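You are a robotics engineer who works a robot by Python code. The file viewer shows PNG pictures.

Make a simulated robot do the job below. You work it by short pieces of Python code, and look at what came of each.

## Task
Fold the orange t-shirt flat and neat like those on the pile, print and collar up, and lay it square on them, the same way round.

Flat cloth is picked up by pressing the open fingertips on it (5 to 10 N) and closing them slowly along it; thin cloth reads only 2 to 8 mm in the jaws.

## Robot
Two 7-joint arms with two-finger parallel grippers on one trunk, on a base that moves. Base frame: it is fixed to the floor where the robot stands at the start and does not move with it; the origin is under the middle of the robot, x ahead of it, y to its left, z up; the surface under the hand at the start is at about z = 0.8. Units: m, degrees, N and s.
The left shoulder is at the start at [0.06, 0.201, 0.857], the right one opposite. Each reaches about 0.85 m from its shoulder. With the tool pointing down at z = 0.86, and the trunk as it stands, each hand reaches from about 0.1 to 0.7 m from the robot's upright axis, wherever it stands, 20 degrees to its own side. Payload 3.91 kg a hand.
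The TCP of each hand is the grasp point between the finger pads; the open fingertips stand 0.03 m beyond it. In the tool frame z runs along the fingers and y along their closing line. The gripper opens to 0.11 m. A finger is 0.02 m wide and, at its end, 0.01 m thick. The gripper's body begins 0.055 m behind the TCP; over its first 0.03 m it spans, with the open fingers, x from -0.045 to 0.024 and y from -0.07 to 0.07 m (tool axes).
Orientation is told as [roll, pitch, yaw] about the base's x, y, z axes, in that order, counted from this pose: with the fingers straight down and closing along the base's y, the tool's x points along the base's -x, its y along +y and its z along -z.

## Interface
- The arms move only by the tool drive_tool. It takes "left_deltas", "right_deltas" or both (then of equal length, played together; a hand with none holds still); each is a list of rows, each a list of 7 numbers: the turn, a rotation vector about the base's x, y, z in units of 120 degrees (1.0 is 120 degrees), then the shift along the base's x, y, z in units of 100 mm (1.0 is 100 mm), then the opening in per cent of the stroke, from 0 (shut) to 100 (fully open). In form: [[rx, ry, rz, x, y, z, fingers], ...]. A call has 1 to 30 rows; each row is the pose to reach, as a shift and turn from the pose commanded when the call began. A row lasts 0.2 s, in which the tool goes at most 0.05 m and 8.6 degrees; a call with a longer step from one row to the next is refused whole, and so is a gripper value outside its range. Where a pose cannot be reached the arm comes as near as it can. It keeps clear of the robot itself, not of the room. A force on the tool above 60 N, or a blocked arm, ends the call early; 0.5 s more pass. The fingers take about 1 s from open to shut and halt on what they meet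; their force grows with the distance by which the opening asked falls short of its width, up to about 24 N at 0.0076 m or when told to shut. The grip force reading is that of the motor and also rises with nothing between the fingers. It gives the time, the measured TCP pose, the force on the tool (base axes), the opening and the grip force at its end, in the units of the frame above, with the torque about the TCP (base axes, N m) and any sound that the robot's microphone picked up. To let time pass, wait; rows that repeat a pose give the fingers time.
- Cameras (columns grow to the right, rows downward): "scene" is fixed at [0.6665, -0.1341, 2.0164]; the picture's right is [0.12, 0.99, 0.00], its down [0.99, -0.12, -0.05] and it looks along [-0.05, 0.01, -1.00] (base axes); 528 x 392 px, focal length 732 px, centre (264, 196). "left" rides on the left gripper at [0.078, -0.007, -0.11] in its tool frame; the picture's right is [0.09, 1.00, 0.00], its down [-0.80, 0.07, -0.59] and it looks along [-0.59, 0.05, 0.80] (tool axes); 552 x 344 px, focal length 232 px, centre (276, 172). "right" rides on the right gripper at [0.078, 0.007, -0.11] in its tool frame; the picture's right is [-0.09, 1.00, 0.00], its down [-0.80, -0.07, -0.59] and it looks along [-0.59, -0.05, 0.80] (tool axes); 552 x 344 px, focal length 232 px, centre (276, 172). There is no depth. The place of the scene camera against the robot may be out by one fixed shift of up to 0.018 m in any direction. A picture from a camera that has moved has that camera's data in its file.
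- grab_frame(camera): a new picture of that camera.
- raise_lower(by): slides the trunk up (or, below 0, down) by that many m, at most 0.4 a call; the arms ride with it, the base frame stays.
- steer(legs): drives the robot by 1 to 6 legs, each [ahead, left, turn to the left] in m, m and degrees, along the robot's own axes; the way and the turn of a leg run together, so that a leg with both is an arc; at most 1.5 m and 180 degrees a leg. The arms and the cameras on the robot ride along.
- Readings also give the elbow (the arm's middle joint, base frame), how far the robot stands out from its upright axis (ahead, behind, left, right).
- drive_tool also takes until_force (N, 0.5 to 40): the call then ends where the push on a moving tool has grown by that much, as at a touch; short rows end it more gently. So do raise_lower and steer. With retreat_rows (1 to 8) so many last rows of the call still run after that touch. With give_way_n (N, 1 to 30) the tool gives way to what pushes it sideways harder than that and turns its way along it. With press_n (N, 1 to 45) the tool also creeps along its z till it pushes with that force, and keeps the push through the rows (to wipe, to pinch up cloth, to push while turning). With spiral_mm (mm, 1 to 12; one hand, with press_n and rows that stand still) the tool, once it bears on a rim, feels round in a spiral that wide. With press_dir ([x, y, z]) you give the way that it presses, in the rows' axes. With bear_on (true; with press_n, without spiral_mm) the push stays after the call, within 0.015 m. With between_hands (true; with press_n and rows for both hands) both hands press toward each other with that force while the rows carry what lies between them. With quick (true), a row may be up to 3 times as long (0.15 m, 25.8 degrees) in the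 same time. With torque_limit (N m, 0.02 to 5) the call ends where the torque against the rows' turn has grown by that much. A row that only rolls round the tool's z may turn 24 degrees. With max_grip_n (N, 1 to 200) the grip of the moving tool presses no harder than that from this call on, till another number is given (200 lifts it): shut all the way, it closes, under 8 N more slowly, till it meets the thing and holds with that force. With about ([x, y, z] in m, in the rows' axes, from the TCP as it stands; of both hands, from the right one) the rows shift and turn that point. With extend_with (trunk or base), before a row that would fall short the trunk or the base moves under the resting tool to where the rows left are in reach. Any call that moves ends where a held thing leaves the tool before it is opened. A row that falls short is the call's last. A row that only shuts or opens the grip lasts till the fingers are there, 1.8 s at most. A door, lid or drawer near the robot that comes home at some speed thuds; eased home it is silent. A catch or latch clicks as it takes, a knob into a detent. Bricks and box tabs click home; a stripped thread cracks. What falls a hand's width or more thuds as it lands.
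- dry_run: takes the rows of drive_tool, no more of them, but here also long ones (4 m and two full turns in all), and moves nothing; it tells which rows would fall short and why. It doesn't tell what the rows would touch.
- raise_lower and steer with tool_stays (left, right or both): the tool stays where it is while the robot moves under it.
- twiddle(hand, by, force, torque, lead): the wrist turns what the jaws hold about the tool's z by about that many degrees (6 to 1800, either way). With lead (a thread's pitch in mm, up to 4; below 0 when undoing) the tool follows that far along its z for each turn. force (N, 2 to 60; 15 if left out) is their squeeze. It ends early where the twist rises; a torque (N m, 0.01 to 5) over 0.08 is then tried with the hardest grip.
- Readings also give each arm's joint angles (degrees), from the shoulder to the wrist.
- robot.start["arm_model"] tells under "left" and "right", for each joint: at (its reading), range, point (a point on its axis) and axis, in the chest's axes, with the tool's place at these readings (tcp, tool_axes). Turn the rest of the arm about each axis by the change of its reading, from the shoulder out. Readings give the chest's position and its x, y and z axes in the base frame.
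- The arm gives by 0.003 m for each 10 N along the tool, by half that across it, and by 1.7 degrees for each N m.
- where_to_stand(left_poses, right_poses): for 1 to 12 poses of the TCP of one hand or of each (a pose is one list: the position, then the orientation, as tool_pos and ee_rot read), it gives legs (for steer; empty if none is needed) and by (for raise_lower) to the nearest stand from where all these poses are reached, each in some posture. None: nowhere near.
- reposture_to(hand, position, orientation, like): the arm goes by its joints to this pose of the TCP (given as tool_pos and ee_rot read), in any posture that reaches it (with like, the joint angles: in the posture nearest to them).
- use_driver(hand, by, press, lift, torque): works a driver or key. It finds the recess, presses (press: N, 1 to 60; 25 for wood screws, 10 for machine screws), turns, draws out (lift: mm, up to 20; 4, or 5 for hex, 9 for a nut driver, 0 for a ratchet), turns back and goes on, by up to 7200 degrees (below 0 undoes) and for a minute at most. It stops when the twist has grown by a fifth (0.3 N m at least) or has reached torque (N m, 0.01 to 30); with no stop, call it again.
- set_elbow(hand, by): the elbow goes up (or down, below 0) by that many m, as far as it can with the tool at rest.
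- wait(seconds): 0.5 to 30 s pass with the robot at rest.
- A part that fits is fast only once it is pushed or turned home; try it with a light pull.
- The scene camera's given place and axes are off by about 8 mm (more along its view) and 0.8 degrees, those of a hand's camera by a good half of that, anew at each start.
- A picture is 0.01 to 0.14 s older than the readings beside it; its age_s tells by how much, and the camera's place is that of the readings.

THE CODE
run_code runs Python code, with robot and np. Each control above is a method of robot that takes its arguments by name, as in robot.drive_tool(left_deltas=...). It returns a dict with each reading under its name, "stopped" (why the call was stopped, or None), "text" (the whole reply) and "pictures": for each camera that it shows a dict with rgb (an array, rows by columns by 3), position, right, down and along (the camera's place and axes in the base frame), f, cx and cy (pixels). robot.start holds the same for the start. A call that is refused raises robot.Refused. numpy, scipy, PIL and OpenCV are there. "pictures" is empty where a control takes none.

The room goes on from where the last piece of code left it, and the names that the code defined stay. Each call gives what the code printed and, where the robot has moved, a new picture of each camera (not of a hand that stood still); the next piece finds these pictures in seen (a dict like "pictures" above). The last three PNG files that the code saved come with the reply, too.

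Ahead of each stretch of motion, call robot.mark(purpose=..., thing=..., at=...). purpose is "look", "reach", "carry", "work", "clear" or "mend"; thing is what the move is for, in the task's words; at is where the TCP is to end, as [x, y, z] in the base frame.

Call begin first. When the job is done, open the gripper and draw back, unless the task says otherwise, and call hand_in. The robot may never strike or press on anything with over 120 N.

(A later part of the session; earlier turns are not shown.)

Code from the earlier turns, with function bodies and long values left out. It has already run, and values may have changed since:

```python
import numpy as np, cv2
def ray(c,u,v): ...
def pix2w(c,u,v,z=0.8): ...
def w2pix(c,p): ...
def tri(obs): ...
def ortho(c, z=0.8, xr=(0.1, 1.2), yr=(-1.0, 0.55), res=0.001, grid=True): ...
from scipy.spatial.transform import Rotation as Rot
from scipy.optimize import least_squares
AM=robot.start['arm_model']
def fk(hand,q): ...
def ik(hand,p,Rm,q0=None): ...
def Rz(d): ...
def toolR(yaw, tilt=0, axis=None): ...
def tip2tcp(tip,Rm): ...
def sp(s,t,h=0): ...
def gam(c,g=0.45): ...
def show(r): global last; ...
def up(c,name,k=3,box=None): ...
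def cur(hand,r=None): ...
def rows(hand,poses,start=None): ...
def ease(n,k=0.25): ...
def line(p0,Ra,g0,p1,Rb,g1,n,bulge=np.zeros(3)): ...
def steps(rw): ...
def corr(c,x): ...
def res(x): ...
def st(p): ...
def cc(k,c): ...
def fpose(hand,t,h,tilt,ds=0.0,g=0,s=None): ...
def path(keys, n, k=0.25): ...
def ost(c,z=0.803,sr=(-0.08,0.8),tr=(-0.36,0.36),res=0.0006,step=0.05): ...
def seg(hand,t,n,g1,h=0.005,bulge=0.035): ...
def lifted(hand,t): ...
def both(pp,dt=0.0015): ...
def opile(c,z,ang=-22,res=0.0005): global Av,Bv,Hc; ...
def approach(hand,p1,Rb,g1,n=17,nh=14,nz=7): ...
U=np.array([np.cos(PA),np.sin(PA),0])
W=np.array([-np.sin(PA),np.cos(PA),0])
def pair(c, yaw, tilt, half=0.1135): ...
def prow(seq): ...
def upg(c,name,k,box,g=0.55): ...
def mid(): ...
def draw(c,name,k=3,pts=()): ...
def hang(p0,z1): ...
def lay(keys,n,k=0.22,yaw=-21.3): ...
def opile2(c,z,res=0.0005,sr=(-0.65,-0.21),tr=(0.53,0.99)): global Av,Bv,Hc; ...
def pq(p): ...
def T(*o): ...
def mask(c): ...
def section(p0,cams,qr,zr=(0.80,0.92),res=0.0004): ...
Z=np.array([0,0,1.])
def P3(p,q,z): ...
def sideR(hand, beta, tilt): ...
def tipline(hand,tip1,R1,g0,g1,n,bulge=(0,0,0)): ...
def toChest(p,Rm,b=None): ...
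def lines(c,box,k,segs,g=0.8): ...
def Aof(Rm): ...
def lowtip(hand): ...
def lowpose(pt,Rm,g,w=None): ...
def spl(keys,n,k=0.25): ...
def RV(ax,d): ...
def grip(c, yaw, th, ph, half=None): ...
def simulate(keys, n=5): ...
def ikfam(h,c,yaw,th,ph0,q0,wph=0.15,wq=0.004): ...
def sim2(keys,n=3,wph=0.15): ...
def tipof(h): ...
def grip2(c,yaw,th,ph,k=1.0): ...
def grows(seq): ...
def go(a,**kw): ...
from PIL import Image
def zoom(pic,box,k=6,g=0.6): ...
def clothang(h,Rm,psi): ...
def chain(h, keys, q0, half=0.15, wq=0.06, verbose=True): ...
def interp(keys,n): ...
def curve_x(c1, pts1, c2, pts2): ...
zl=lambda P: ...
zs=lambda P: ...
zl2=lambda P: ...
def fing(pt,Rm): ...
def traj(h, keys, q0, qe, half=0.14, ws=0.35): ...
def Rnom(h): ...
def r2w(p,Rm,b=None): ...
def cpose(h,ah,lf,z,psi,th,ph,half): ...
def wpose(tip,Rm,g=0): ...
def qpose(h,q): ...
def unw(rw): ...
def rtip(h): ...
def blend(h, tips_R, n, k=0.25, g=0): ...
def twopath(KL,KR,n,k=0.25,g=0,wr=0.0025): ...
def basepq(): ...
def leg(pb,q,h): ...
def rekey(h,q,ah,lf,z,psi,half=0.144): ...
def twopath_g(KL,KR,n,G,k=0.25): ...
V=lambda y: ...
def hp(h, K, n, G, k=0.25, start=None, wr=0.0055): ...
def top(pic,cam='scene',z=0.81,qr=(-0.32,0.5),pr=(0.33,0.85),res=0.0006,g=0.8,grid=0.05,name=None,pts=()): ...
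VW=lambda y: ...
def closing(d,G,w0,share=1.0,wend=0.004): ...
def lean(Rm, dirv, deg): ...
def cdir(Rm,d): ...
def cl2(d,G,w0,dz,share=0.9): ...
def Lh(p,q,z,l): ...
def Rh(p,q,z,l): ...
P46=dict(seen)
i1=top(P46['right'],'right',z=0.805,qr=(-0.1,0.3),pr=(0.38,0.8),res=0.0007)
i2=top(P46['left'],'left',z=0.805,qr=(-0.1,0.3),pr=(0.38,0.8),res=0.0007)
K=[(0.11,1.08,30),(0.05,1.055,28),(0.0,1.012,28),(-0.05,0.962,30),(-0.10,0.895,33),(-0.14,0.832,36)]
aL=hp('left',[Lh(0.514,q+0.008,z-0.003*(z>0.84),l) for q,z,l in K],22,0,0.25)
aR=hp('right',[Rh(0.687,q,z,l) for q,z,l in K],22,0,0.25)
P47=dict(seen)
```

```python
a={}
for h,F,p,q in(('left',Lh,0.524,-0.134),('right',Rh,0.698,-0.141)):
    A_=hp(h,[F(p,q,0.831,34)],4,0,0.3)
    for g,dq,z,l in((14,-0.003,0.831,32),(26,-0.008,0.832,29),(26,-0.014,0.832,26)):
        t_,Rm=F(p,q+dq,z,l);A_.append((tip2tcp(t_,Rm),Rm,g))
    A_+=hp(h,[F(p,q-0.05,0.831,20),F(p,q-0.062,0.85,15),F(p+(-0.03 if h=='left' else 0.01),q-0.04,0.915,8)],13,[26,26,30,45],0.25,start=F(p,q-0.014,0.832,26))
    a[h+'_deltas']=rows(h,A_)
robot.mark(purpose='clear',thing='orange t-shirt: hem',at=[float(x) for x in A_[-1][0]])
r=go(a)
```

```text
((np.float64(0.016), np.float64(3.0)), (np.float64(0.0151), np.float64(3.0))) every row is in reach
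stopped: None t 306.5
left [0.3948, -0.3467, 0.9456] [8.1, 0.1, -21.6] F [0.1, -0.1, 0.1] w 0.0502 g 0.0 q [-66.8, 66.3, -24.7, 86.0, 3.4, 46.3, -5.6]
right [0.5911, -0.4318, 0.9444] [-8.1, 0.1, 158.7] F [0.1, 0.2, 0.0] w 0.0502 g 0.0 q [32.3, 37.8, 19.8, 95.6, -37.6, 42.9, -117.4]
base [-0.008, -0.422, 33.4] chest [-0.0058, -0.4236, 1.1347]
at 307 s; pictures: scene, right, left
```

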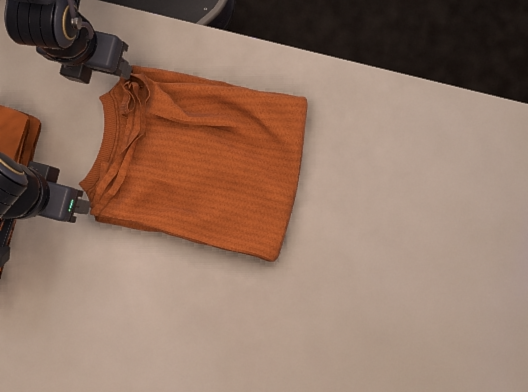

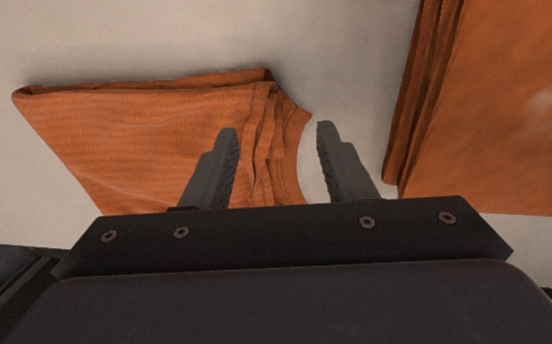

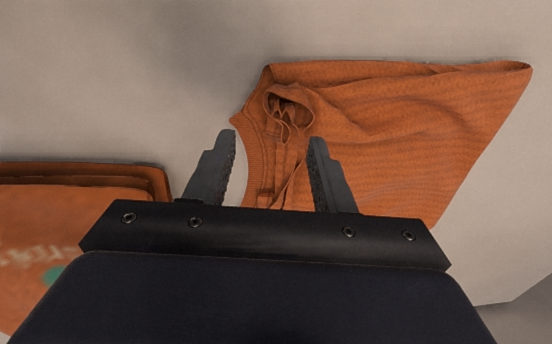

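```python
P48=dict(seen)
top(P48['scene'],z=0.815,qr=(-0.3,0.25),pr=(0.38,0.8),res=0.0005,name='/tmp/t.png')
zoom(P48['left'],(220,45,440,215),k=6).save('/tmp/zl.png')
zoom(P48['right'],(130,50,350,215),k=6).save('/tmp/zr.png')
```

```text
at 307 s; pictures: t.png, zl.png, zr.png
```

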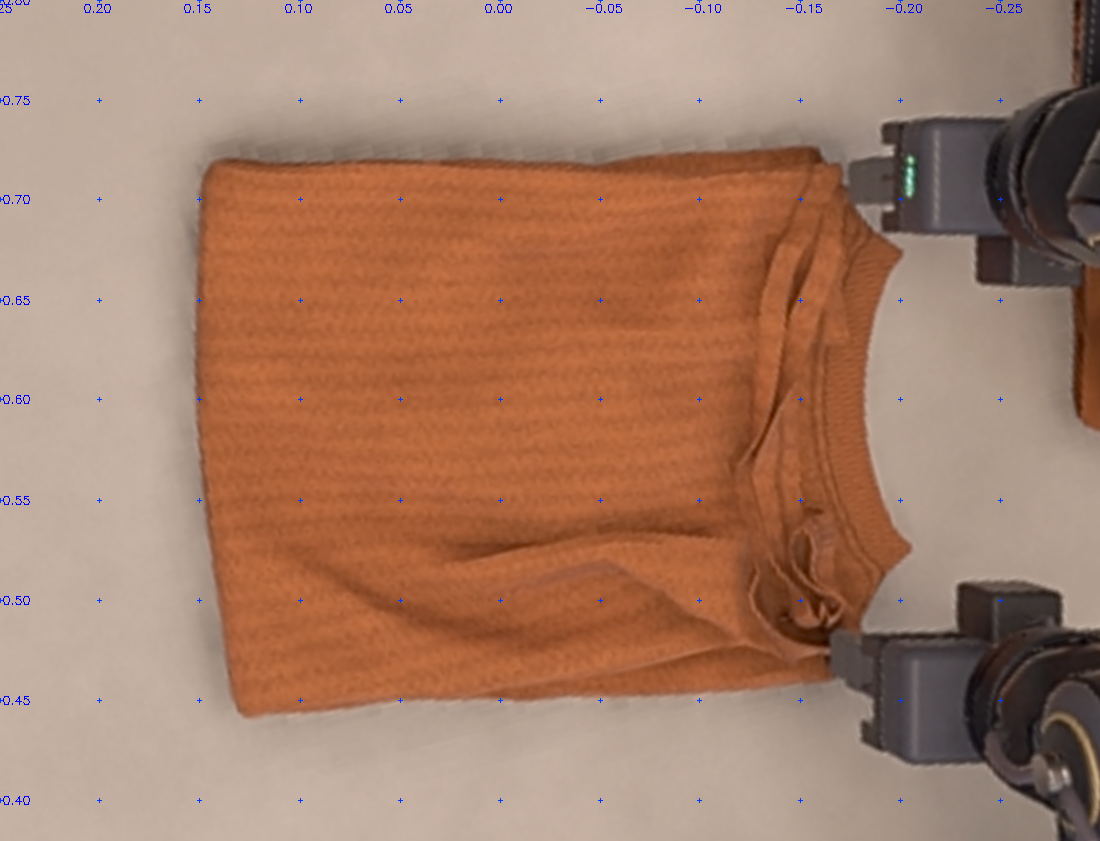

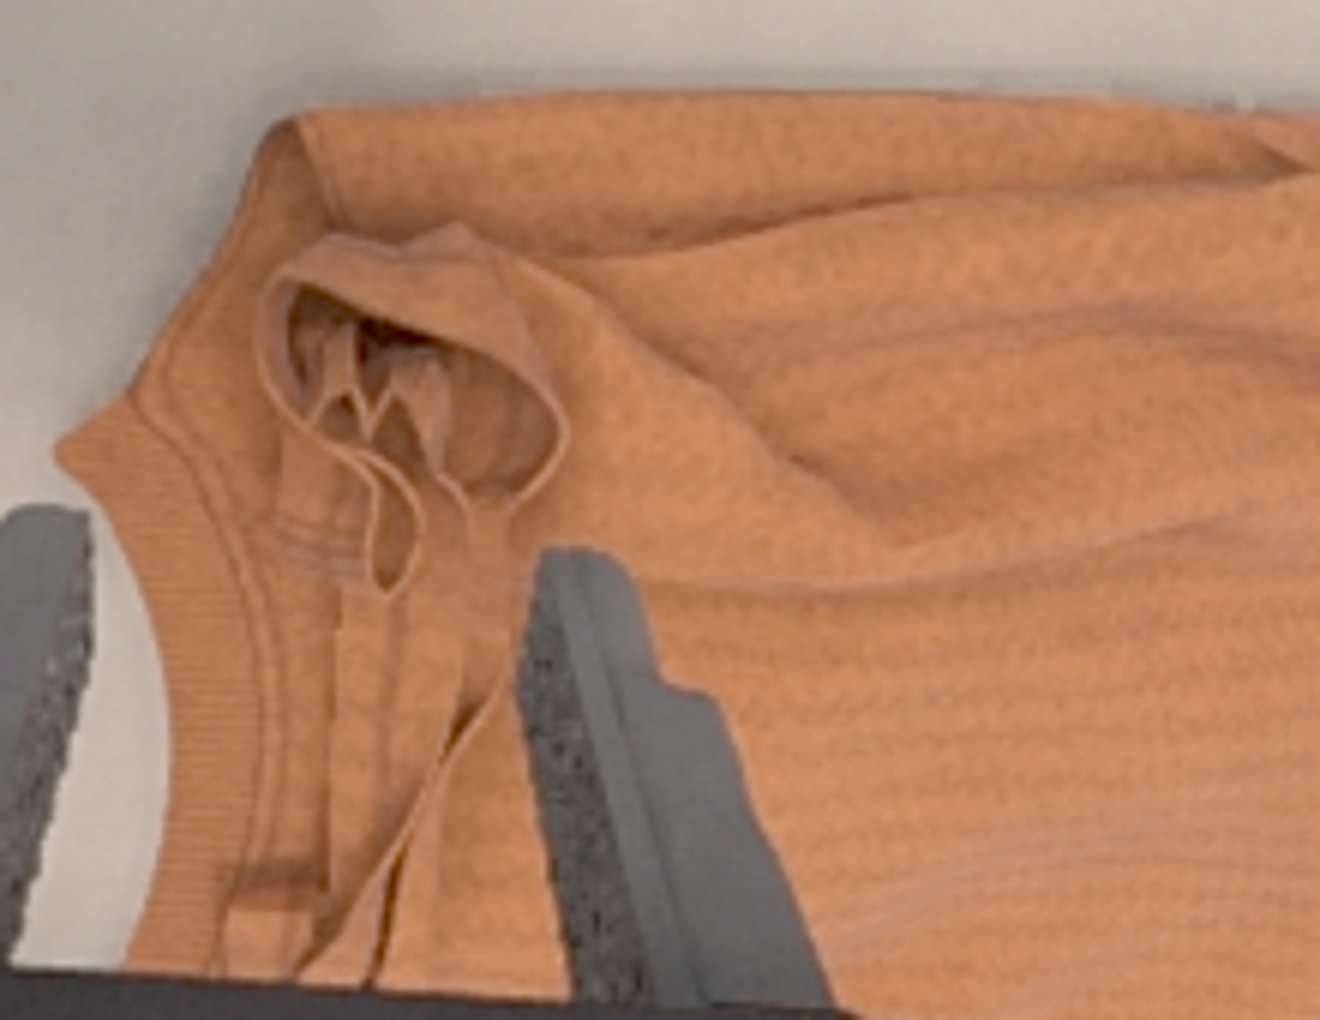

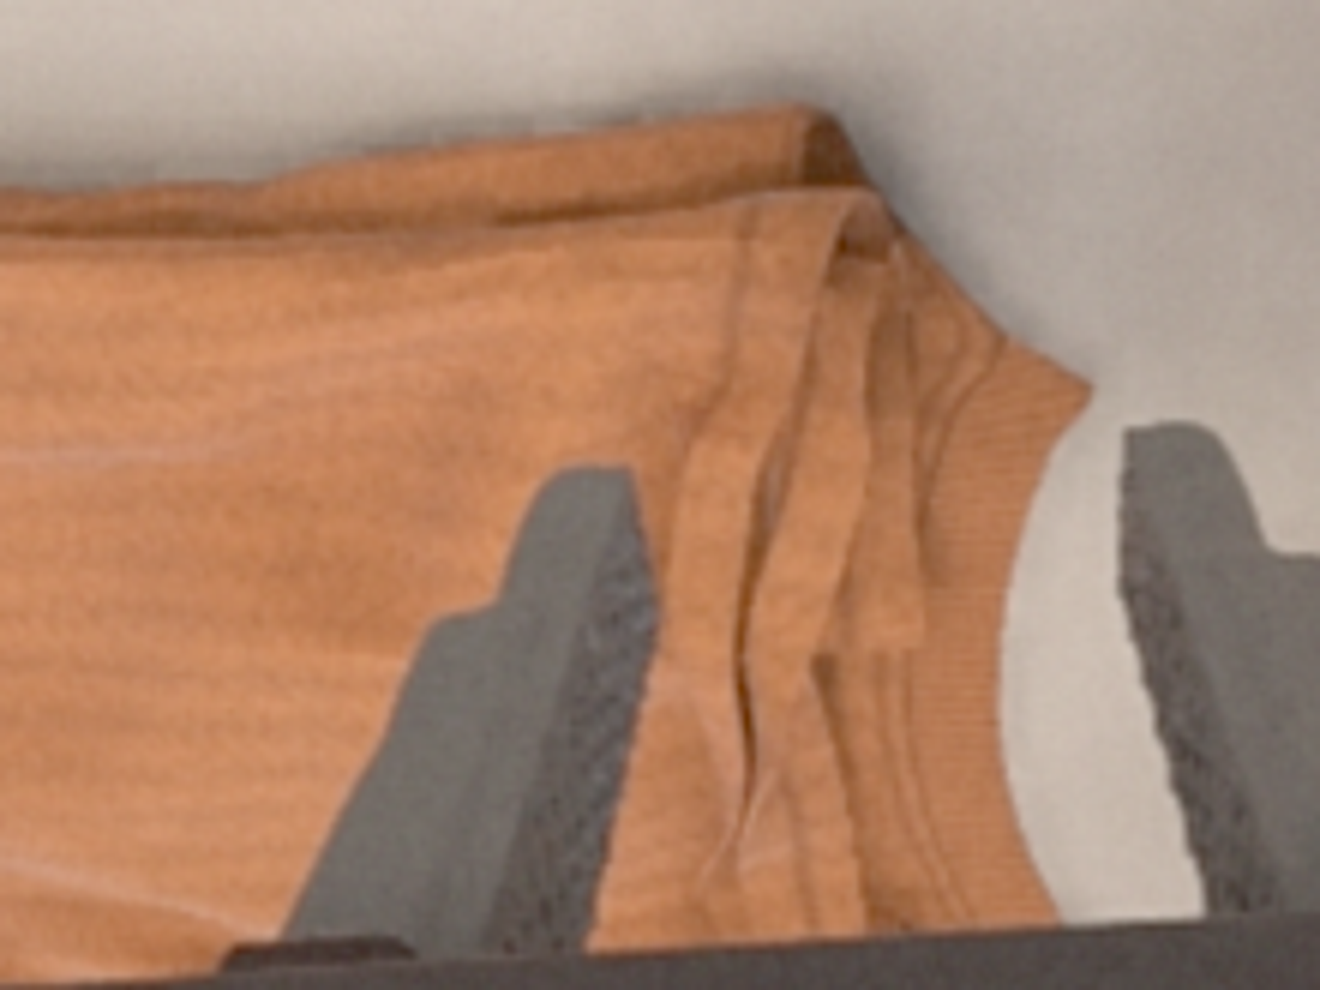

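```python
cs=cc('scene',P48['scene']);cl=cc('left',P48['left']);cr=cc('right',P48['right'])
def so(x,y,z=0.815): return w2pix(cs,P3(0.8-y*0.0005,0.25-x*0.0005,z))[:2]
zoom(P48['scene'],(105,55,175,125),k=14,g=0.6).save('/tmp/zs.png')
for k,(a_,b_) in {'plusW':((565,430),(752,580)),'minusW':((262,340),(845,615)),'free end':((390,595),(822,520)),'near wall':((400,315),(795,645))}.items():
    p,e=tri([(cl,220+a_[0]/6-0.5,45+a_[1]/6-0.5),(cs,*so(*b_))]);print(k,pq(p),e)
```

```text
plusW [ 0.5093 -0.1195  0.8318] [array([-3.2,  2.7]), array([ 2.3, -1.3])]
minusW [ 0.4942 -0.17    0.8256] [array([ 0.2, -0.1]), array([-0.1,  0. ])]
free end [ 0.5395 -0.1505  0.8385] [array([-4.5,  2.9]), array([ 3.4, -1.1])]
near wall [ 0.4834 -0.1461  0.8349] [array([ 3.3, -2.7]), array([-2.2,  1.1])]
at 307 s; pictures: zs.png
```

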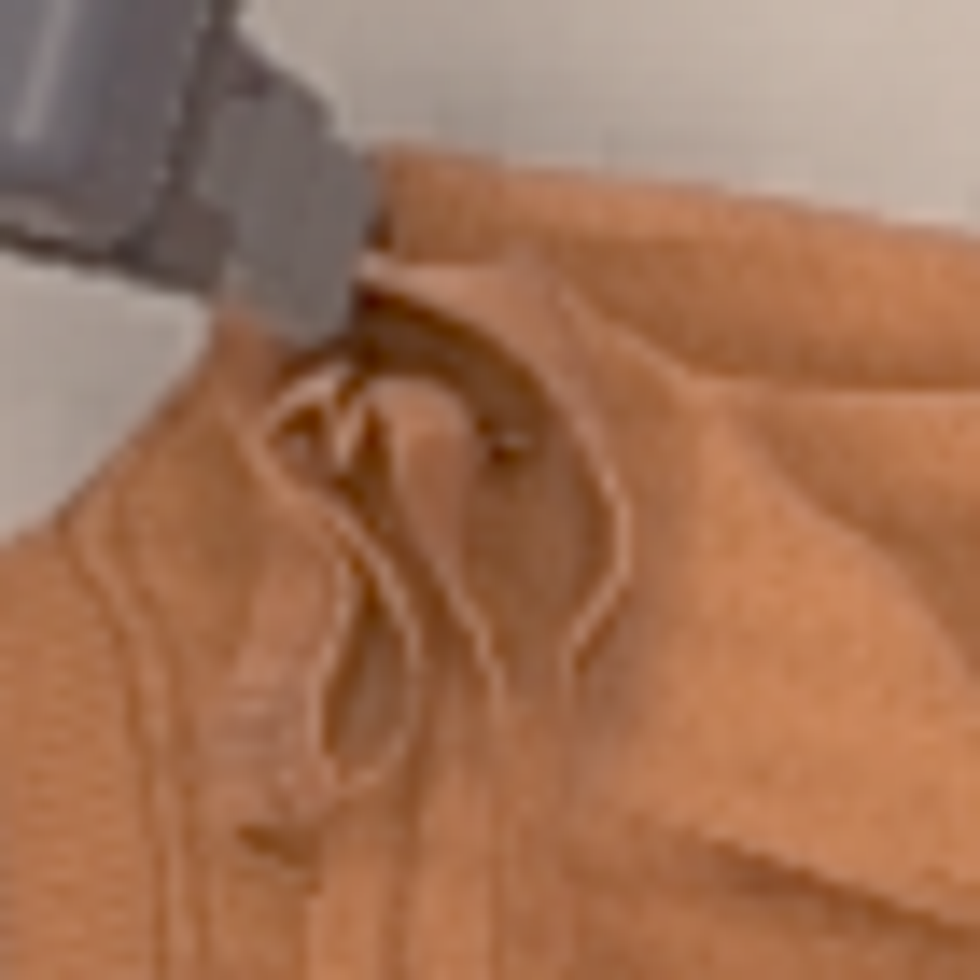

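```python
for k,(a_,b_) in {'plusW':((565,430),(625,545)),'kink':((512,505),(570,670)),'free end':((390,595),(335,775)),'V':((368,435),(345,460)),'near wall':((430,335),(480,340)),'bump':((460,228),(530,250)),'wall left':((300,283),(365,280)),'shoulder corner':((295,120),(385,160)),'wrinkle':((900,550),(1020,720))}.items():
    p,e=tri([(cl,220+a_[0]/6-0.5,45+a_[1]/6-0.5),(cs,105+b_[0]/14-0.5,55+b_[1]/14-0.5)]);print(k,pq(p),e)
```

```text
plusW [ 0.503  -0.1199  0.8403] [array([-0.4,  0.3]), array([ 0.3, -0.1])]
kink [ 0.5189 -0.1244  0.835 ] [array([ 0.5, -0.4]), array([-0.3,  0.2])]
free end [ 0.537  -0.1462  0.8373] [array([-0.6,  0.4]), array([ 0.5, -0.2])]
V [ 0.5025 -0.1539  0.8444] [array([ 0.3, -0.2]), array([-0.2,  0.1])]
near wall [ 0.4856 -0.1439  0.8417] [array([ 1.6, -1.3]), array([-1. ,  0.5])]
bump [ 0.4717 -0.1411  0.8356] [array([ 0.2, -0.2]), array([-0.1,  0.1])]
wall left [ 0.4809 -0.1626  0.8307] [array([ 2.7, -2.1]), array([-1.8,  0.8])]
shoulder corner [ 0.4618 -0.1653  0.8146] [array([ 0.2, -0.2]), array([-0.1,  0.1])]
wrinkle [ 0.5141 -0.066   0.8622] [array([-1. ,  0.8]), array([ 0.6, -0.5])]
at 307 s; pictures: none, as the robot has not moved
```

```python
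aL=hp('left',[Lh(0.483,-0.152,0.86,2),Lh(0.483,-0.149,0.8265,0)],9,[45,35,35],0.3)
aL+=[(aL[-1][0],aL[-1][1],g) for g in(26,17,17,0,0,0)]
aL2=hp('left',[Lh(0.468,-0.153,0.830,15),Lh(0.456,-0.158,0.826,32)],8,0,0.3,start=Lh(0.483,-0.149,0.8265,0))
print(robot.dry_run(left_deltas=rows('left',aL+aL2))['text'])
robot.mark(purpose='mend',thing="orange t-shirt: flatten the hem's near corner",at=[float(x) for x in aL2[-1][0]])
r=robot.drive_tool(left_deltas=rows('left',aL));show(r)
```

```text
every row is in reach
stopped: None t 311.3
left [0.3947, -0.3154, 0.8562] [0.1, -0.2, -21.3] F [0.1, -0.1, 0.2] w 0.0034 g 15.4 q [-53.2, 73.4, -18.0, 86.2, 5.6, 35.7, -13.8]
right [0.591, -0.4318, 0.9443] [-8.2, 0.1, 158.7] F [0.2, 0.3, 0.0] w 0.0502 g 0.1 q [32.4, 37.7, 19.8, 95.6, -37.6, 42.8, -117.4]
base [-0.008, -0.422, 33.4] chest [-0.0056, -0.4234, 1.1347]
at 311 s; pictures: scene, left
```

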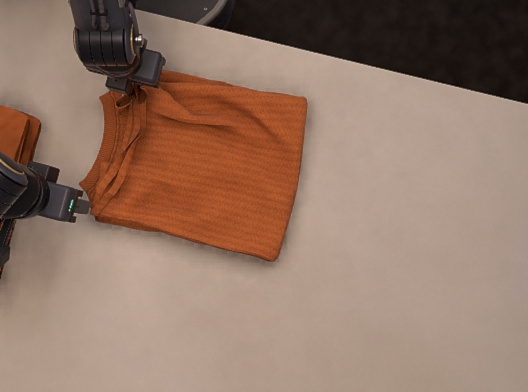

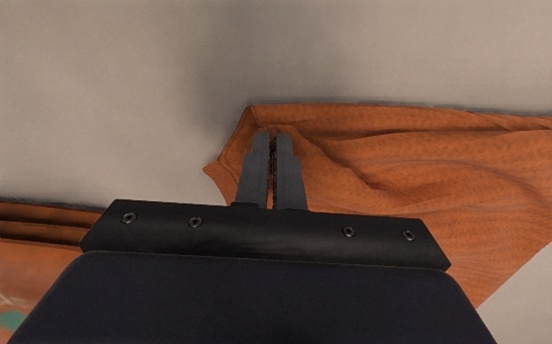

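```python
aL2=hp('left',[Lh(0.470,-0.153,0.831,15),Lh(0.458,-0.158,0.827,32)],8,0,0.3)
r=robot.drive_tool(left_deltas=rows('left',aL2));show(r)
```

```text
stopped: None t 313.2
left [0.3621, -0.3301, 0.8531] [31.8, -0.2, -21.6] F [0.3, -0.3, -0.2] w 0.0031 g 15.5 q [-86.2, 87.4, -37.3, 91.7, 3.2, 33.4, 10.6]
right [0.591, -0.4318, 0.9443] [-8.1, 0.1, 158.7] F [0.0, 0.2, -0.1] w 0.0502 g 0.1 q [32.3, 37.8, 19.8, 95.5, -37.7, 42.9, -117.3]
base [-0.008, -0.422, 33.4] chest [-0.006, -0.4241, 1.1349]
at 313 s; pictures: scene, left
```

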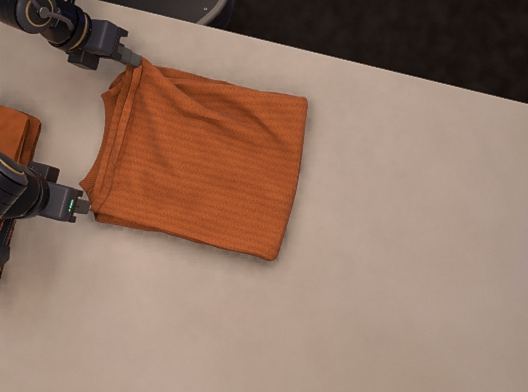

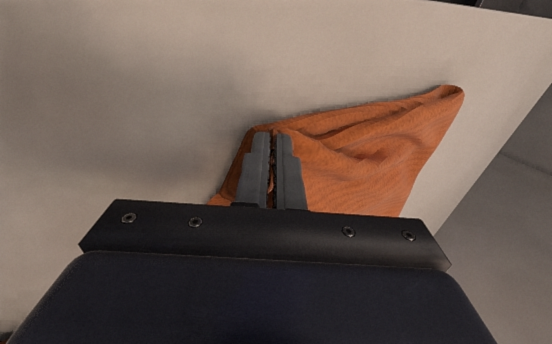

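```python
P49=dict(seen)
top(P49['scene'],z=0.815,qr=(-0.3,0.25),pr=(0.38,0.8),res=0.0005,name='/tmp/t.png')
UJ2={'left':np.array([-1.,0,0]),'right':np.array([1.,0,0])};NJ={'left':np.array([0,-1.,0]),'right':np.array([0,-1.,0])}
def clothang(h,Rm,psi):
    A=Rz(psi).T;u=A@Rm@UJ2[h];n=A@Rm@NJ[h]
    th=np.degrees(np.arctan2(u[2],u[0]))%360;th=th-360 if th>270 else th
    sg=1 if h=='left' else -1
    dev=np.degrees(np.arcsin(np.clip(u[1],-1,1)))*sg
    n0=np.array([-np.sin(np.radians(th)),0,np.cos(np.radians(th))]);out=np.cross(n0,u)*sg
    return th,dev,np.degrees(np.arctan2(n@out,n@n0))
def Rnom(h):
    u=UJ2[h];n=NJ[h];return np.array([u,np.cross(n,u),n])
def w2r(p,Rm):
    c=last['chest position'];A=Rz(-last['robot x, y, heading'][2]);return A@(np.asarray(p)-[c[0],c[1],0]),A@Rm
def ik1(h,tip,Rm,q0):
    lo,hi=np.array(AM[h]['range']).T
    def g(q):
        a,b=qpose(h,q);return np.r_[(a-tip)*2000,np.degrees(Rot.from_matrix(b@Rm.T).as_rotvec()),(q-q0)*0.03]
    return least_squares(g,np.clip(q0,lo+3,hi-3),bounds=(lo+2,hi-2)).x
RlP=lean(VW(-90),U,13);RrP=lean(VW(90),-U,13)
tl,Rl=w2r(P3(0.487,-0.135,0.81),RlP);tr_,Rr=w2r(P3(0.688,-0.135,0.81),RrP)
q0L=ik1('left',tl,Rl,np.array([-50,75,-18,86,10,35,-100.]));q0R=ik1('right',tr_,Rr,np.array([32,50,20,90,-37,43,-30.]))
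print(tl,tr_,q0L.round(),q0R.round(),clothang('left',Rl,35),clothang('right',Rr,35))
keys=[(0.465,-0.205,0.81,35,180,0.3,80,0.1),(0.50,-0.15,0.95,25,150,0.2,60,0.1),(0.52,-0.07,1.1,10,115,0.2,25,0.1),(0.5,0,1.2,0,85,0.2,0,0.1),(0.40,0,1.15,0,75,0.2,0,0.1),(0.54,0,1.03,0,45,0.2,-10,0.1),(0.68,0,0.88,0,5,0.4,-22,0.4)]
KK=interp(keys,2)
QL=traj('left',KK,q0L,np.array([4,76,-31,63,104,74,-43.]),half=0.1,ws=0.25)
QR=traj('right',KK,q0R,np.array([28,74,19,58,54,48,148.]),half=0.1,ws=0.25)
```

```text
[ 0.40804531 -0.12530853  0.81      ] [ 0.52362137 -0.28975662  0.81      ] [ -47.   72.  -14.   95.    5.   14. -109.] [ 28.  62.  19.  73. -34.  56. -30.] (np.float64(180.0), np.float64(-0.10000000000001741), np.float64(77.0)) (np.float64(180.0), np.float64(0.10000000000001537), np.float64(77.0))
l [0.48, -0.18, 0.88, 30.0, 165.0] [-31, 60, -6, 93, 8, 32, -122] e0 [167.0, -5.0, 77.0] z [-0.06, -0.3, -0.95] el [0.31, 0.12, 1.35]
l [0.5, -0.15, 0.95, 25.0, 150.0] [-16, 53, 2, 88, 15, 48, -131] e0 [151.0, -10.0, 68.0] z [-0.2, -0.5, -0.84] el [0.32, 0.2, 1.35]
l [0.51, -0.11, 1.02, 17.5, 132.5] [-1, 48, 10, 84, 25, 62, -135] e0 [133.0, -15.0, 50.0] z [-0.24, -0.73, -0.64] el [0.31, 0.28, 1.35]
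l [0.52, -0.07, 1.1, 10.0, 115.0] [12, 45, 16, 81, 37, 73, -132] e0 [115.0, -13.0, 28.0] z [-0.19, -0.9, -0.38] el [0.29, 0.33, 1.34]
l [0.51, -0.04, 1.15, 5.0, 100.0] [20, 43, 19, 82, 45, 81, -125] e0 [100.0, -8.0, 16.0] z [-0.16, -0.97, -0.17] el [0.27, 0.36, 1.34]
l [0.5, 0.0, 1.2, 0.0, 85.0] [26, 39, 22, 82, 51, 86, -117] e0 [91.0, -3.0, 6.0] z [-0.11, -0.99, -0.05] el [0.25, 0.38, 1.35]
l [0.45, 0.0, 1.17, 0.0, 80.0] [28, 40, 22, 88, 48, 91, -112] e0 [79.0, -2.0, 14.0] z [-0.24, -0.97, 0.0] el [0.25, 0.39, 1.34]
l [0.4, 0.0, 1.15, 0.0, 75.0] [29, 43, 22, 93, 44, 96, -106] e0 [68.0, -6.0, 22.0] z [-0.38, -0.92, 0.06] el [0.26, 0.39, 1.33]
l [0.47, 0.0, 1.09, 0.0, 60.0] [28, 52, 19, 85, 46, 88, -96] e0 [55.0, -6.0, 10.0] z [-0.21, -0.98, 0.01] el [0.29, 0.39, 1.29]
l [0.54, 0.0, 1.03, 0.0, 45.0] [26, 60, 15, 74, 48, 81, -82] e0 [41.0, -5.0, -1.0] z [-0.05, -1.0, -0.08] el [0.32, 0.38, 1.25]
l [0.61, 0.0, 0.96, 0.0, 25.0] [22, 69, 10, 62, 49, 72, -65] e0 [26.0, -0.0, -14.0] z [0.1, -0.97, -0.22] el [0.35, 0.36, 1.21]
l [0.68, 0.0, 0.88, 0.0, 5.0] [18, 80, 6, 47, 51, 63, -50] e0 [15.0, 10.0, -24.0] z [0.26, -0.9, -0.36] el [0.37, 0.32, 1.16]
r [0.48, -0.18, 0.88, 30.0, 165.0] [25, 60, 23, 66, -27, 73, -18] e0 [173.0, -7.0, 69.0] z [-0.24, 0.27, -0.93] el [0.32, -0.38, 1.25]
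r [0.5, -0.15, 0.95, 25.0, 150.0] [28, 59, 28, 58, -15, 84, -2] e0 [164.0, -20.0, 53.0] z [-0.26, 0.51, -0.82] el [0.31, -0.39, 1.26]
r [0.51, -0.11, 1.02, 17.5, 132.5] [32, 59, 34, 56, 3, 92, 19] e0 [144.0, -21.0, 26.0] z [-0.25, 0.8, -0.55] el [0.3, -0.41, 1.25]
r [0.52, -0.07, 1.1, 10.0, 115.0] [35, 58, 39, 59, 18, 94, 40] e0 [124.0, -11.0, 11.0] z [-0.23, 0.94, -0.26] el [0.29, -0.42, 1.25]
r [0.51, -0.04, 1.15, 5.0, 100.0] [36, 56, 42, 66, 28, 92, 57] e0 [107.0, -2.0, 11.0] z [-0.26, 0.96, -0.08] el [0.29, -0.42, 1.26]
r [0.5, 0.0, 1.2, 0.0, 85.0] [35, 53, 45, 72, 34, 90, 70] e0 [94.0, 3.0, 17.0] z [-0.29, 0.96, 0.03] el [0.28, -0.42, 1.27]
r [0.45, 0.0, 1.17, 0.0, 80.0] [38, 53, 45, 80, 33, 92, 77] e0 [81.0, -0.0, 23.0] z [-0.39, 0.92, 0.06] el [0.27, -0.43, 1.27]
r [0.4, 0.0, 1.15, 0.0, 75.0] [40, 54, 44, 87, 30, 95, 84] e0 [70.0, -5.0, 30.0] z [-0.5, 0.86, 0.1] el [0.27, -0.43, 1.26]
r [0.47, 0.0, 1.09, 0.0, 60.0] [39, 61, 39, 80, 31, 86, 94] e0 [57.0, -6.0, 16.0] z [-0.29, 0.96, 0.06] el [0.29, -0.43, 1.23]
r [0.54, 0.0, 1.03, 0.0, 45.0] [35, 66, 34, 70, 32, 79, 107] e0 [41.0, -6.0, 2.0] z [-0.1, 0.99, -0.04] el [0.31, -0.42, 1.2]
r [0.61, 0.0, 0.96, 0.0, 25.0] [30, 73, 27, 59, 33, 70, 123] e0 [25.0, -1.0, -12.0] z [0.07, 0.98, -0.2] el [0.34, -0.39, 1.17]
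r [0.68, 0.0, 0.88, 0.0, 5.0] [24, 82, 22, 45, 34, 61, 137] e0 [15.0, 9.0, -23.0] z [0.24, 0.91, -0.35] el [0.36, -0.35, 1.13]
at 313 s; pictures: t.png
```

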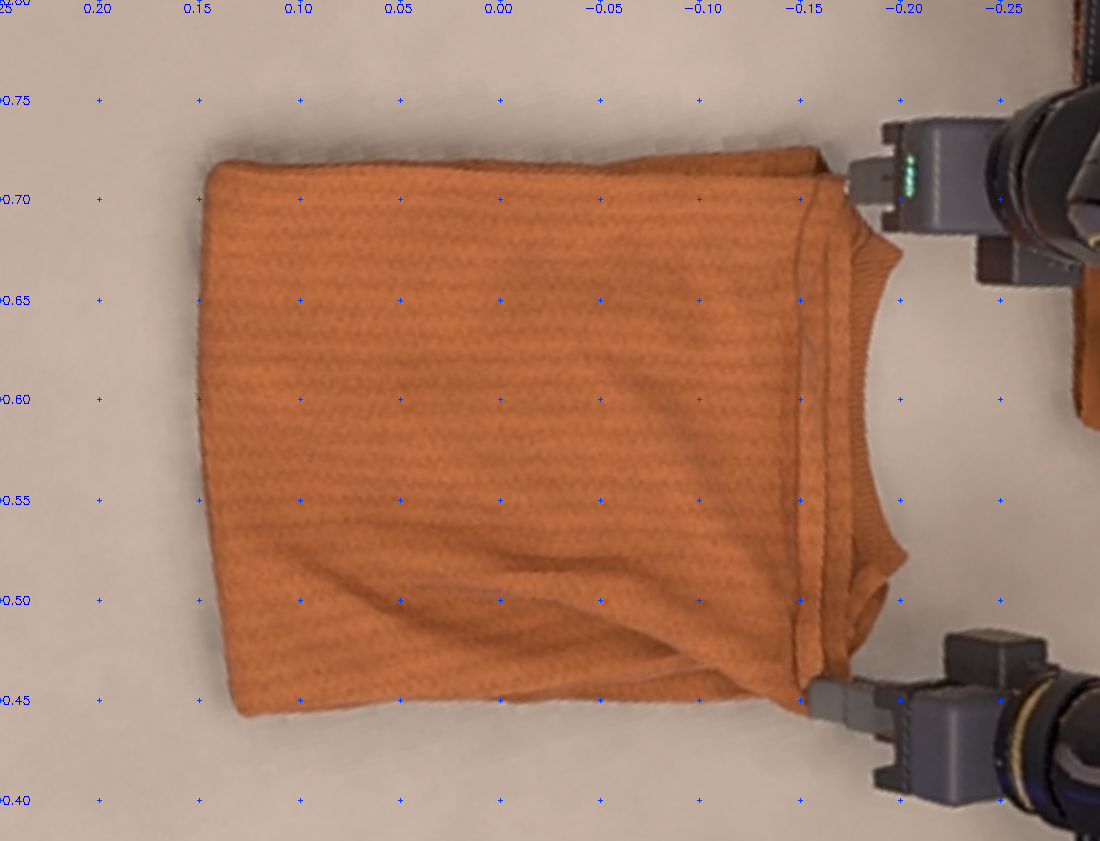

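```python
Rl1=cur('left')[1];t0=tipof('left')
aL=[(tip2tcp(t0-0.001*W,Rl1),Rl1,13),(tip2tcp(t0-0.004*W+0.001*Z,Rl1),Rl1,24),(tip2tcp(t0-0.009*W+0.002*Z,Rl1),Rl1,24)]
aL+=hp('left',[(t0-0.035*W+0.012*Z,Rl1),(P3(0.462,-0.185,0.875),lean(VW(-20),W,18)),(P3(0.466,-0.135,0.868),RlP)],22,[24,24,30,42],0.25,start=(t0-0.009*W+0.002*Z,Rl1))
aR=hp('right',[(P3(0.712,-0.135,0.868),RrP)],25,[45,42],0.25)
robot.mark(purpose='reach',thing='orange t-shirt: both sides of the folded packet',at=[float(x) for x in tip2tcp(P3(0.708,-0.135,0.81),RrP)])
r=go(dict(left_deltas=rows('left',aL),right_deltas=rows('right',aR)))
```

```text
((np.float64(0.013), np.float64(7.6)), (np.float64(0.0037), np.float64(4.81))) every row is in reach
stopped: None t 319.4
left [0.3781, -0.2937, 0.8967] [12.8, 0.1, -111.5] F [-0.1, 0.0, 0.2] w 0.0451 g 0.1 q [-35.3, 59.8, 3.4, 102.5, -42.1, 22.8, -69.4]
right [0.6195, -0.3887, 0.8967] [13.1, 0.1, 68.3] F [0.1, 0.1, 0.0] w 0.047 g 0.1 q [17.8, 54.6, 1.8, 70.4, -14.5, 60.3, -42.7]
base [-0.008, -0.422, 33.4] chest [-0.0054, -0.4226, 1.135]
at 319 s; pictures: scene, right, left
```

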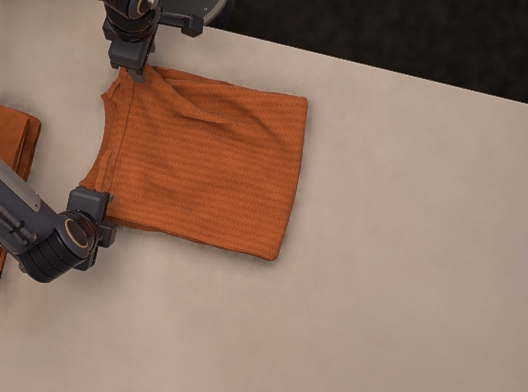

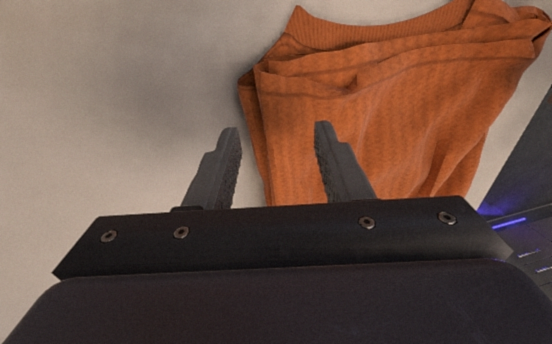

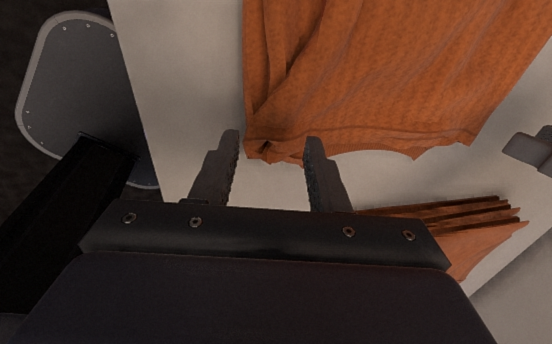

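```python
P50=dict(seen)
top(P50['scene'],z=0.815,qr=(-0.3,0.25),pr=(0.38,0.8),res=0.0005,name='/tmp/t.png')
i1=top(P50['right'],'right',z=0.812,qr=(-0.22,-0.06),pr=(0.6,0.76),res=0.0003,grid=0.02)
i2=top(P50['left'],'left',z=0.812,qr=(-0.22,-0.06),pr=(0.41,0.57),res=0.0003,grid=0.02)
Image.fromarray(np.hstack([i1[:533],i2[:533]])).save('/tmp/t2.png')
o=Image.new('RGB',(1320,1400));o.paste(zoom(P50['right'],(222,0,552,175),k=4),(0,0));o.paste(zoom(P50['left'],(200,20,530,195),k=4),(0,700));o.save('/tmp/o.png')
```

```text
at 319 s; pictures: t.png, t2.png, o.png
```

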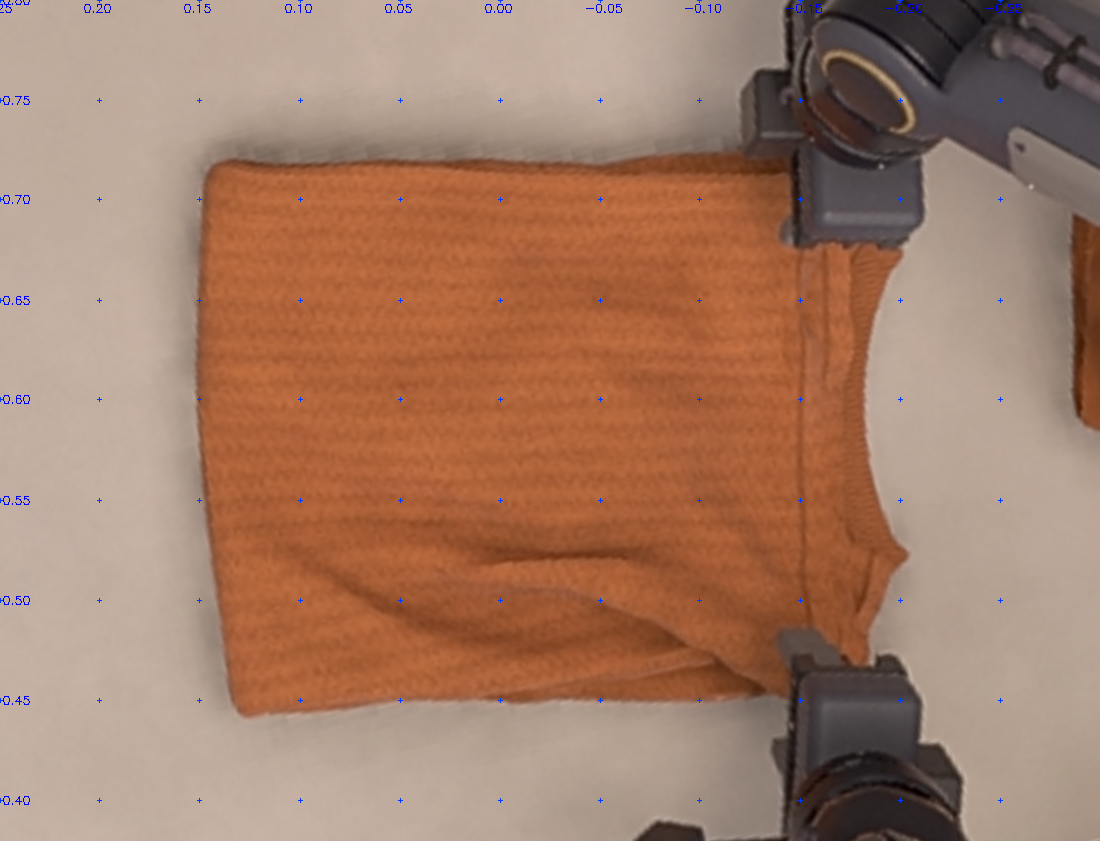

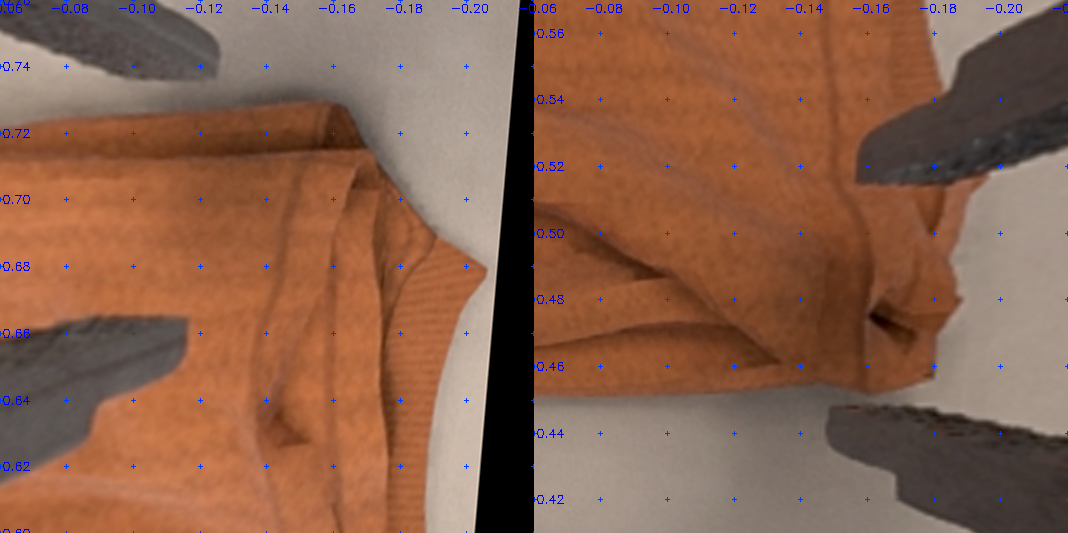

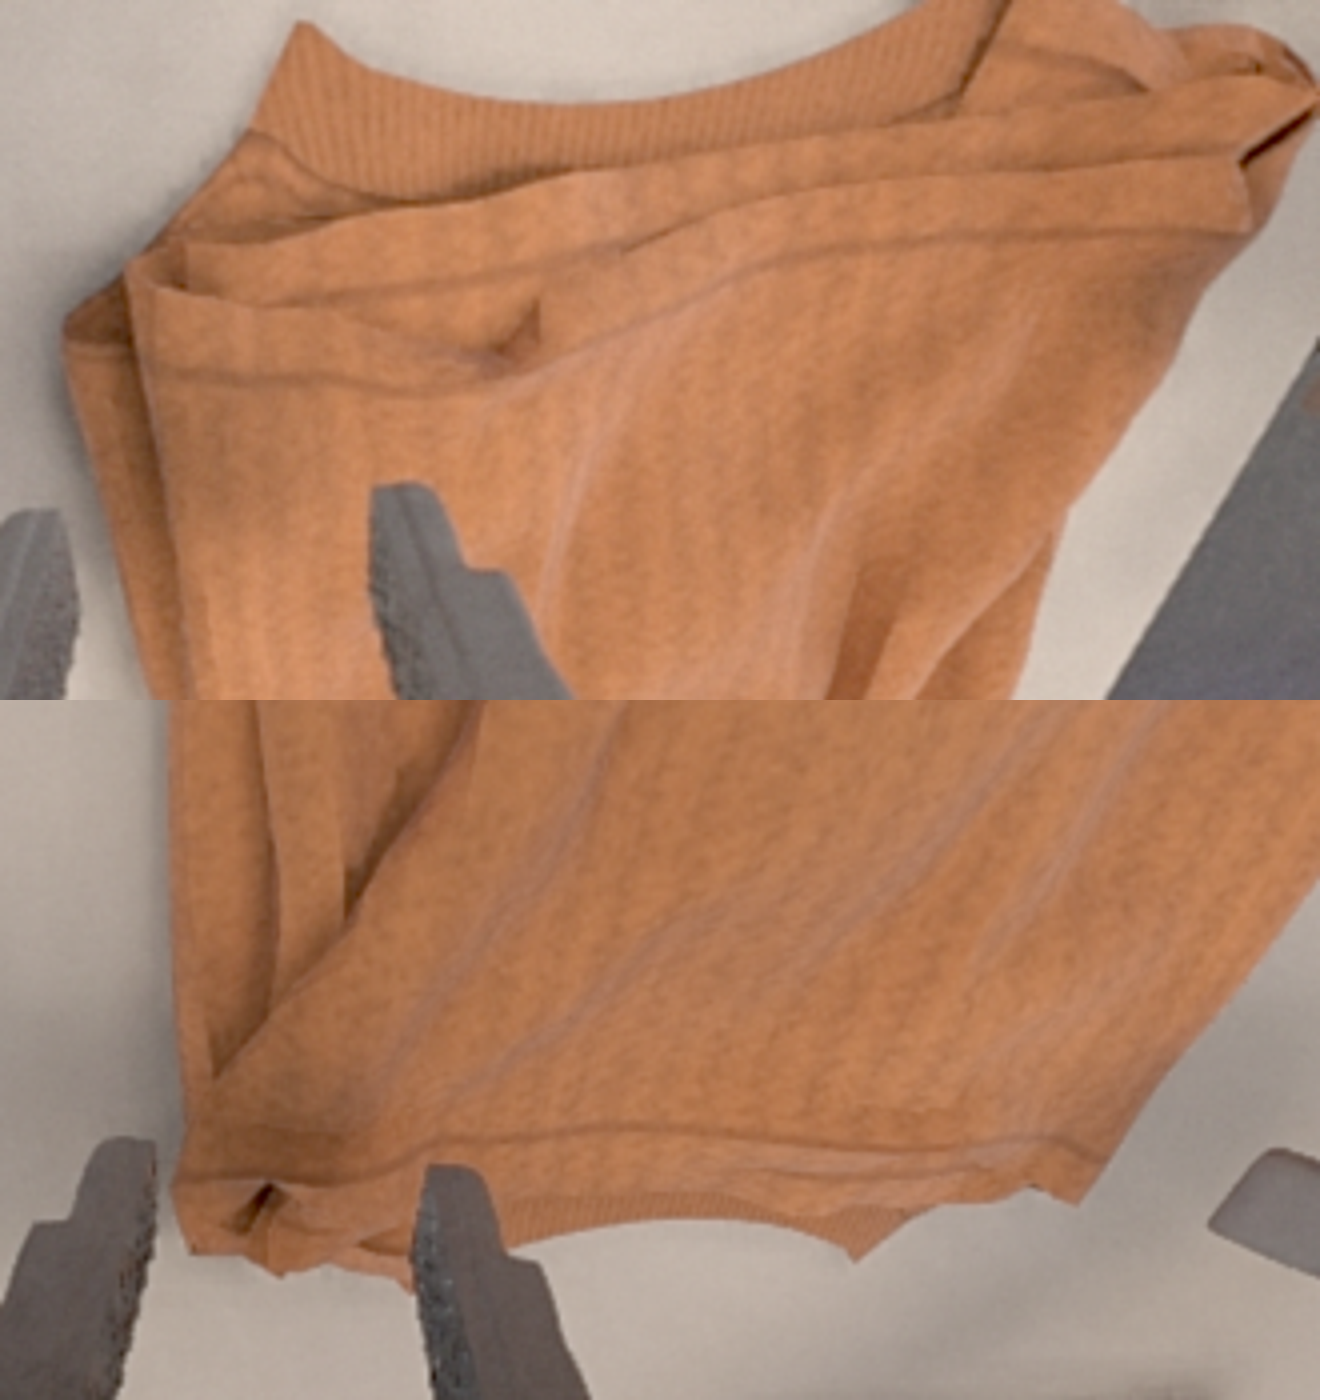

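```python
RlP=lean(VW(-90),U,16);RrP=lean(VW(90),-U,13)
cL=P3(0.469,-0.140,0.8155);cR=P3(0.711,-0.139,0.8145)
r=go(dict(left_deltas=rows('left',hp('left',[(cL,RlP)],6,42,0.3)),right_deltas=rows('right',hp('right',[(cR,RrP)],6,42,0.3))))
G=[38,34,30,26,22,18,18,0,0,0]
if r and r['stopped'] is None:
    r=robot.drive_tool(left_deltas=[[0,0,0,0,0,0,42]]*6+closing(U,G,0.046,0.75,0.008),right_deltas=[[0,0,0,0,0,0,42]]*6+closing(-U,G,0.046,0.75,0.008),press_n=7);show(r)
    print(pq(tipof('left')),pq(tipof('right')))
    robot.mark(purpose='carry',thing='orange t-shirt, folded, to the pile',at=[float(x) for x in P3(0.86,-0.56,0.89)])
    r=go(dict(left_deltas=rows('left',hp('left',[(tipof('left')+0.05*Z+0.008*W-0.003*U,lean(VW(-90),U,22))],6,0,0.3)),right_deltas=rows('right',hp('right',[(tipof('right')+0.05*Z+0.008*W+0.003*U,lean(VW(90),-U,20))],6,0,0.3))))
```

```text
((np.float64(0.0113), np.float64(0.69)), (np.float64(0.0114), np.float64(0.05))) every row is in reach
stopped: None t 321.1
left [0.3777, -0.2992, 0.8438] [16.2, -0.1, -111.5] F [0.1, 0.1, 0.5] w 0.0451 g 0.1 q [-39.8, 67.5, -4.8, 102.9, -45.4, 9.0, -63.3]
right [0.6162, -0.3927, 0.8442] [12.8, 0.0, 68.4] F [0.1, 0.3, 0.1] w 0.047 g 0.1 q [19.6, 60.0, 1.1, 70.0, -15.2, 54.7, -43.5]
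base [-0.008, -0.422, 33.4] chest [-0.0055, -0.4228, 1.135]
stopped: None t 324.5
left [0.3933, -0.3054, 0.8387] [16.2, 0.1, -111.4] F [-1.4, 0.0, 8.2] w 0.0084 g 23.4 q [-38.9, 69.6, -3.1, 98.8, -45.3, 11.6, -64.0]
right [0.6022, -0.3866, 0.8355] [13.0, -0.1, 68.4] F [1.2, -0.9, 7.7] w 0.0072 g 16.6 q [19.0, 60.3, 1.0, 72.6, -15.3, 52.1, -42.4]
base [-0.008, -0.422, 33.4] chest [-0.0063, -0.423, 1.1351]
[ 0.4862 -0.1399  0.8099] [ 0.6952 -0.1389  0.8063]
((np.float64(0.0107), np.float64(1.24)), (np.float64(0.0107), np.float64(1.5))) every row is in reach
stopped: None t 326.3
left [0.3906, -0.2958, 0.8853] [21.9, 0.0, -111.6] F [0.3, 0.0, 0.2] w 0.0077 g 22.6 q [-40.3, 61.3, -5.4, 105.8, -46.4, 6.0, -63.2]
right [0.6097, -0.3816, 0.8823] [20.0, 0.1, 68.8] F [-0.2, 0.3, -0.4] w 0.0067 g 15.8 q [20.2, 58.5, 4.2, 66.2, -11.6, 65.7, -45.5]
base [-0.008, -0.422, 33.4] chest [-0.0054, -0.4229, 1.135]
at 326 s; pictures: scene, right, left
```

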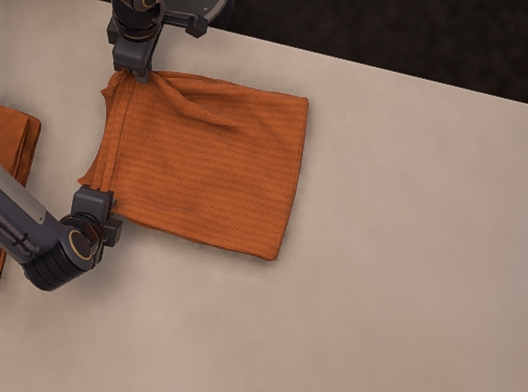

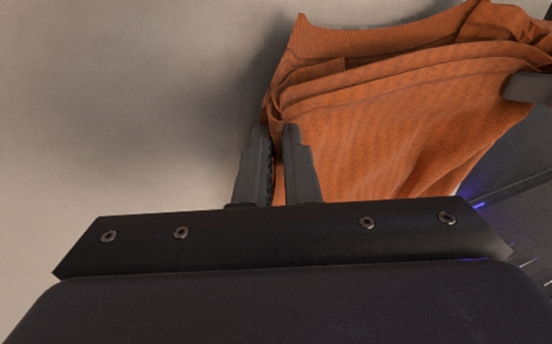

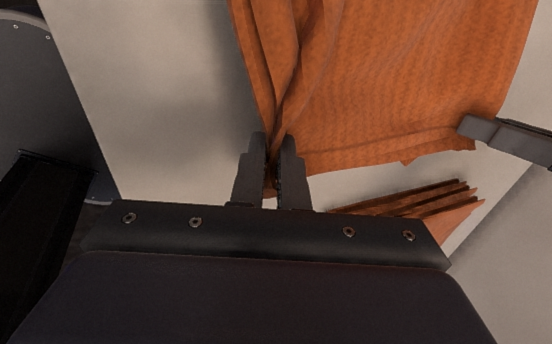

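```python
P51=dict(seen)
zoom(P51['right'],(220,0,400,200),k=5).save('/tmp/zr.png')
zoom(P51['left'],(200,40,380,220),k=5).save('/tmp/zl.png')
print(pq(tipof('left')),pq(tipof('right')))
```

```text
[ 0.483  -0.1321  0.8575] [ 0.6969 -0.1317  0.8541]
at 326 s; pictures: zr.png, zl.png
```

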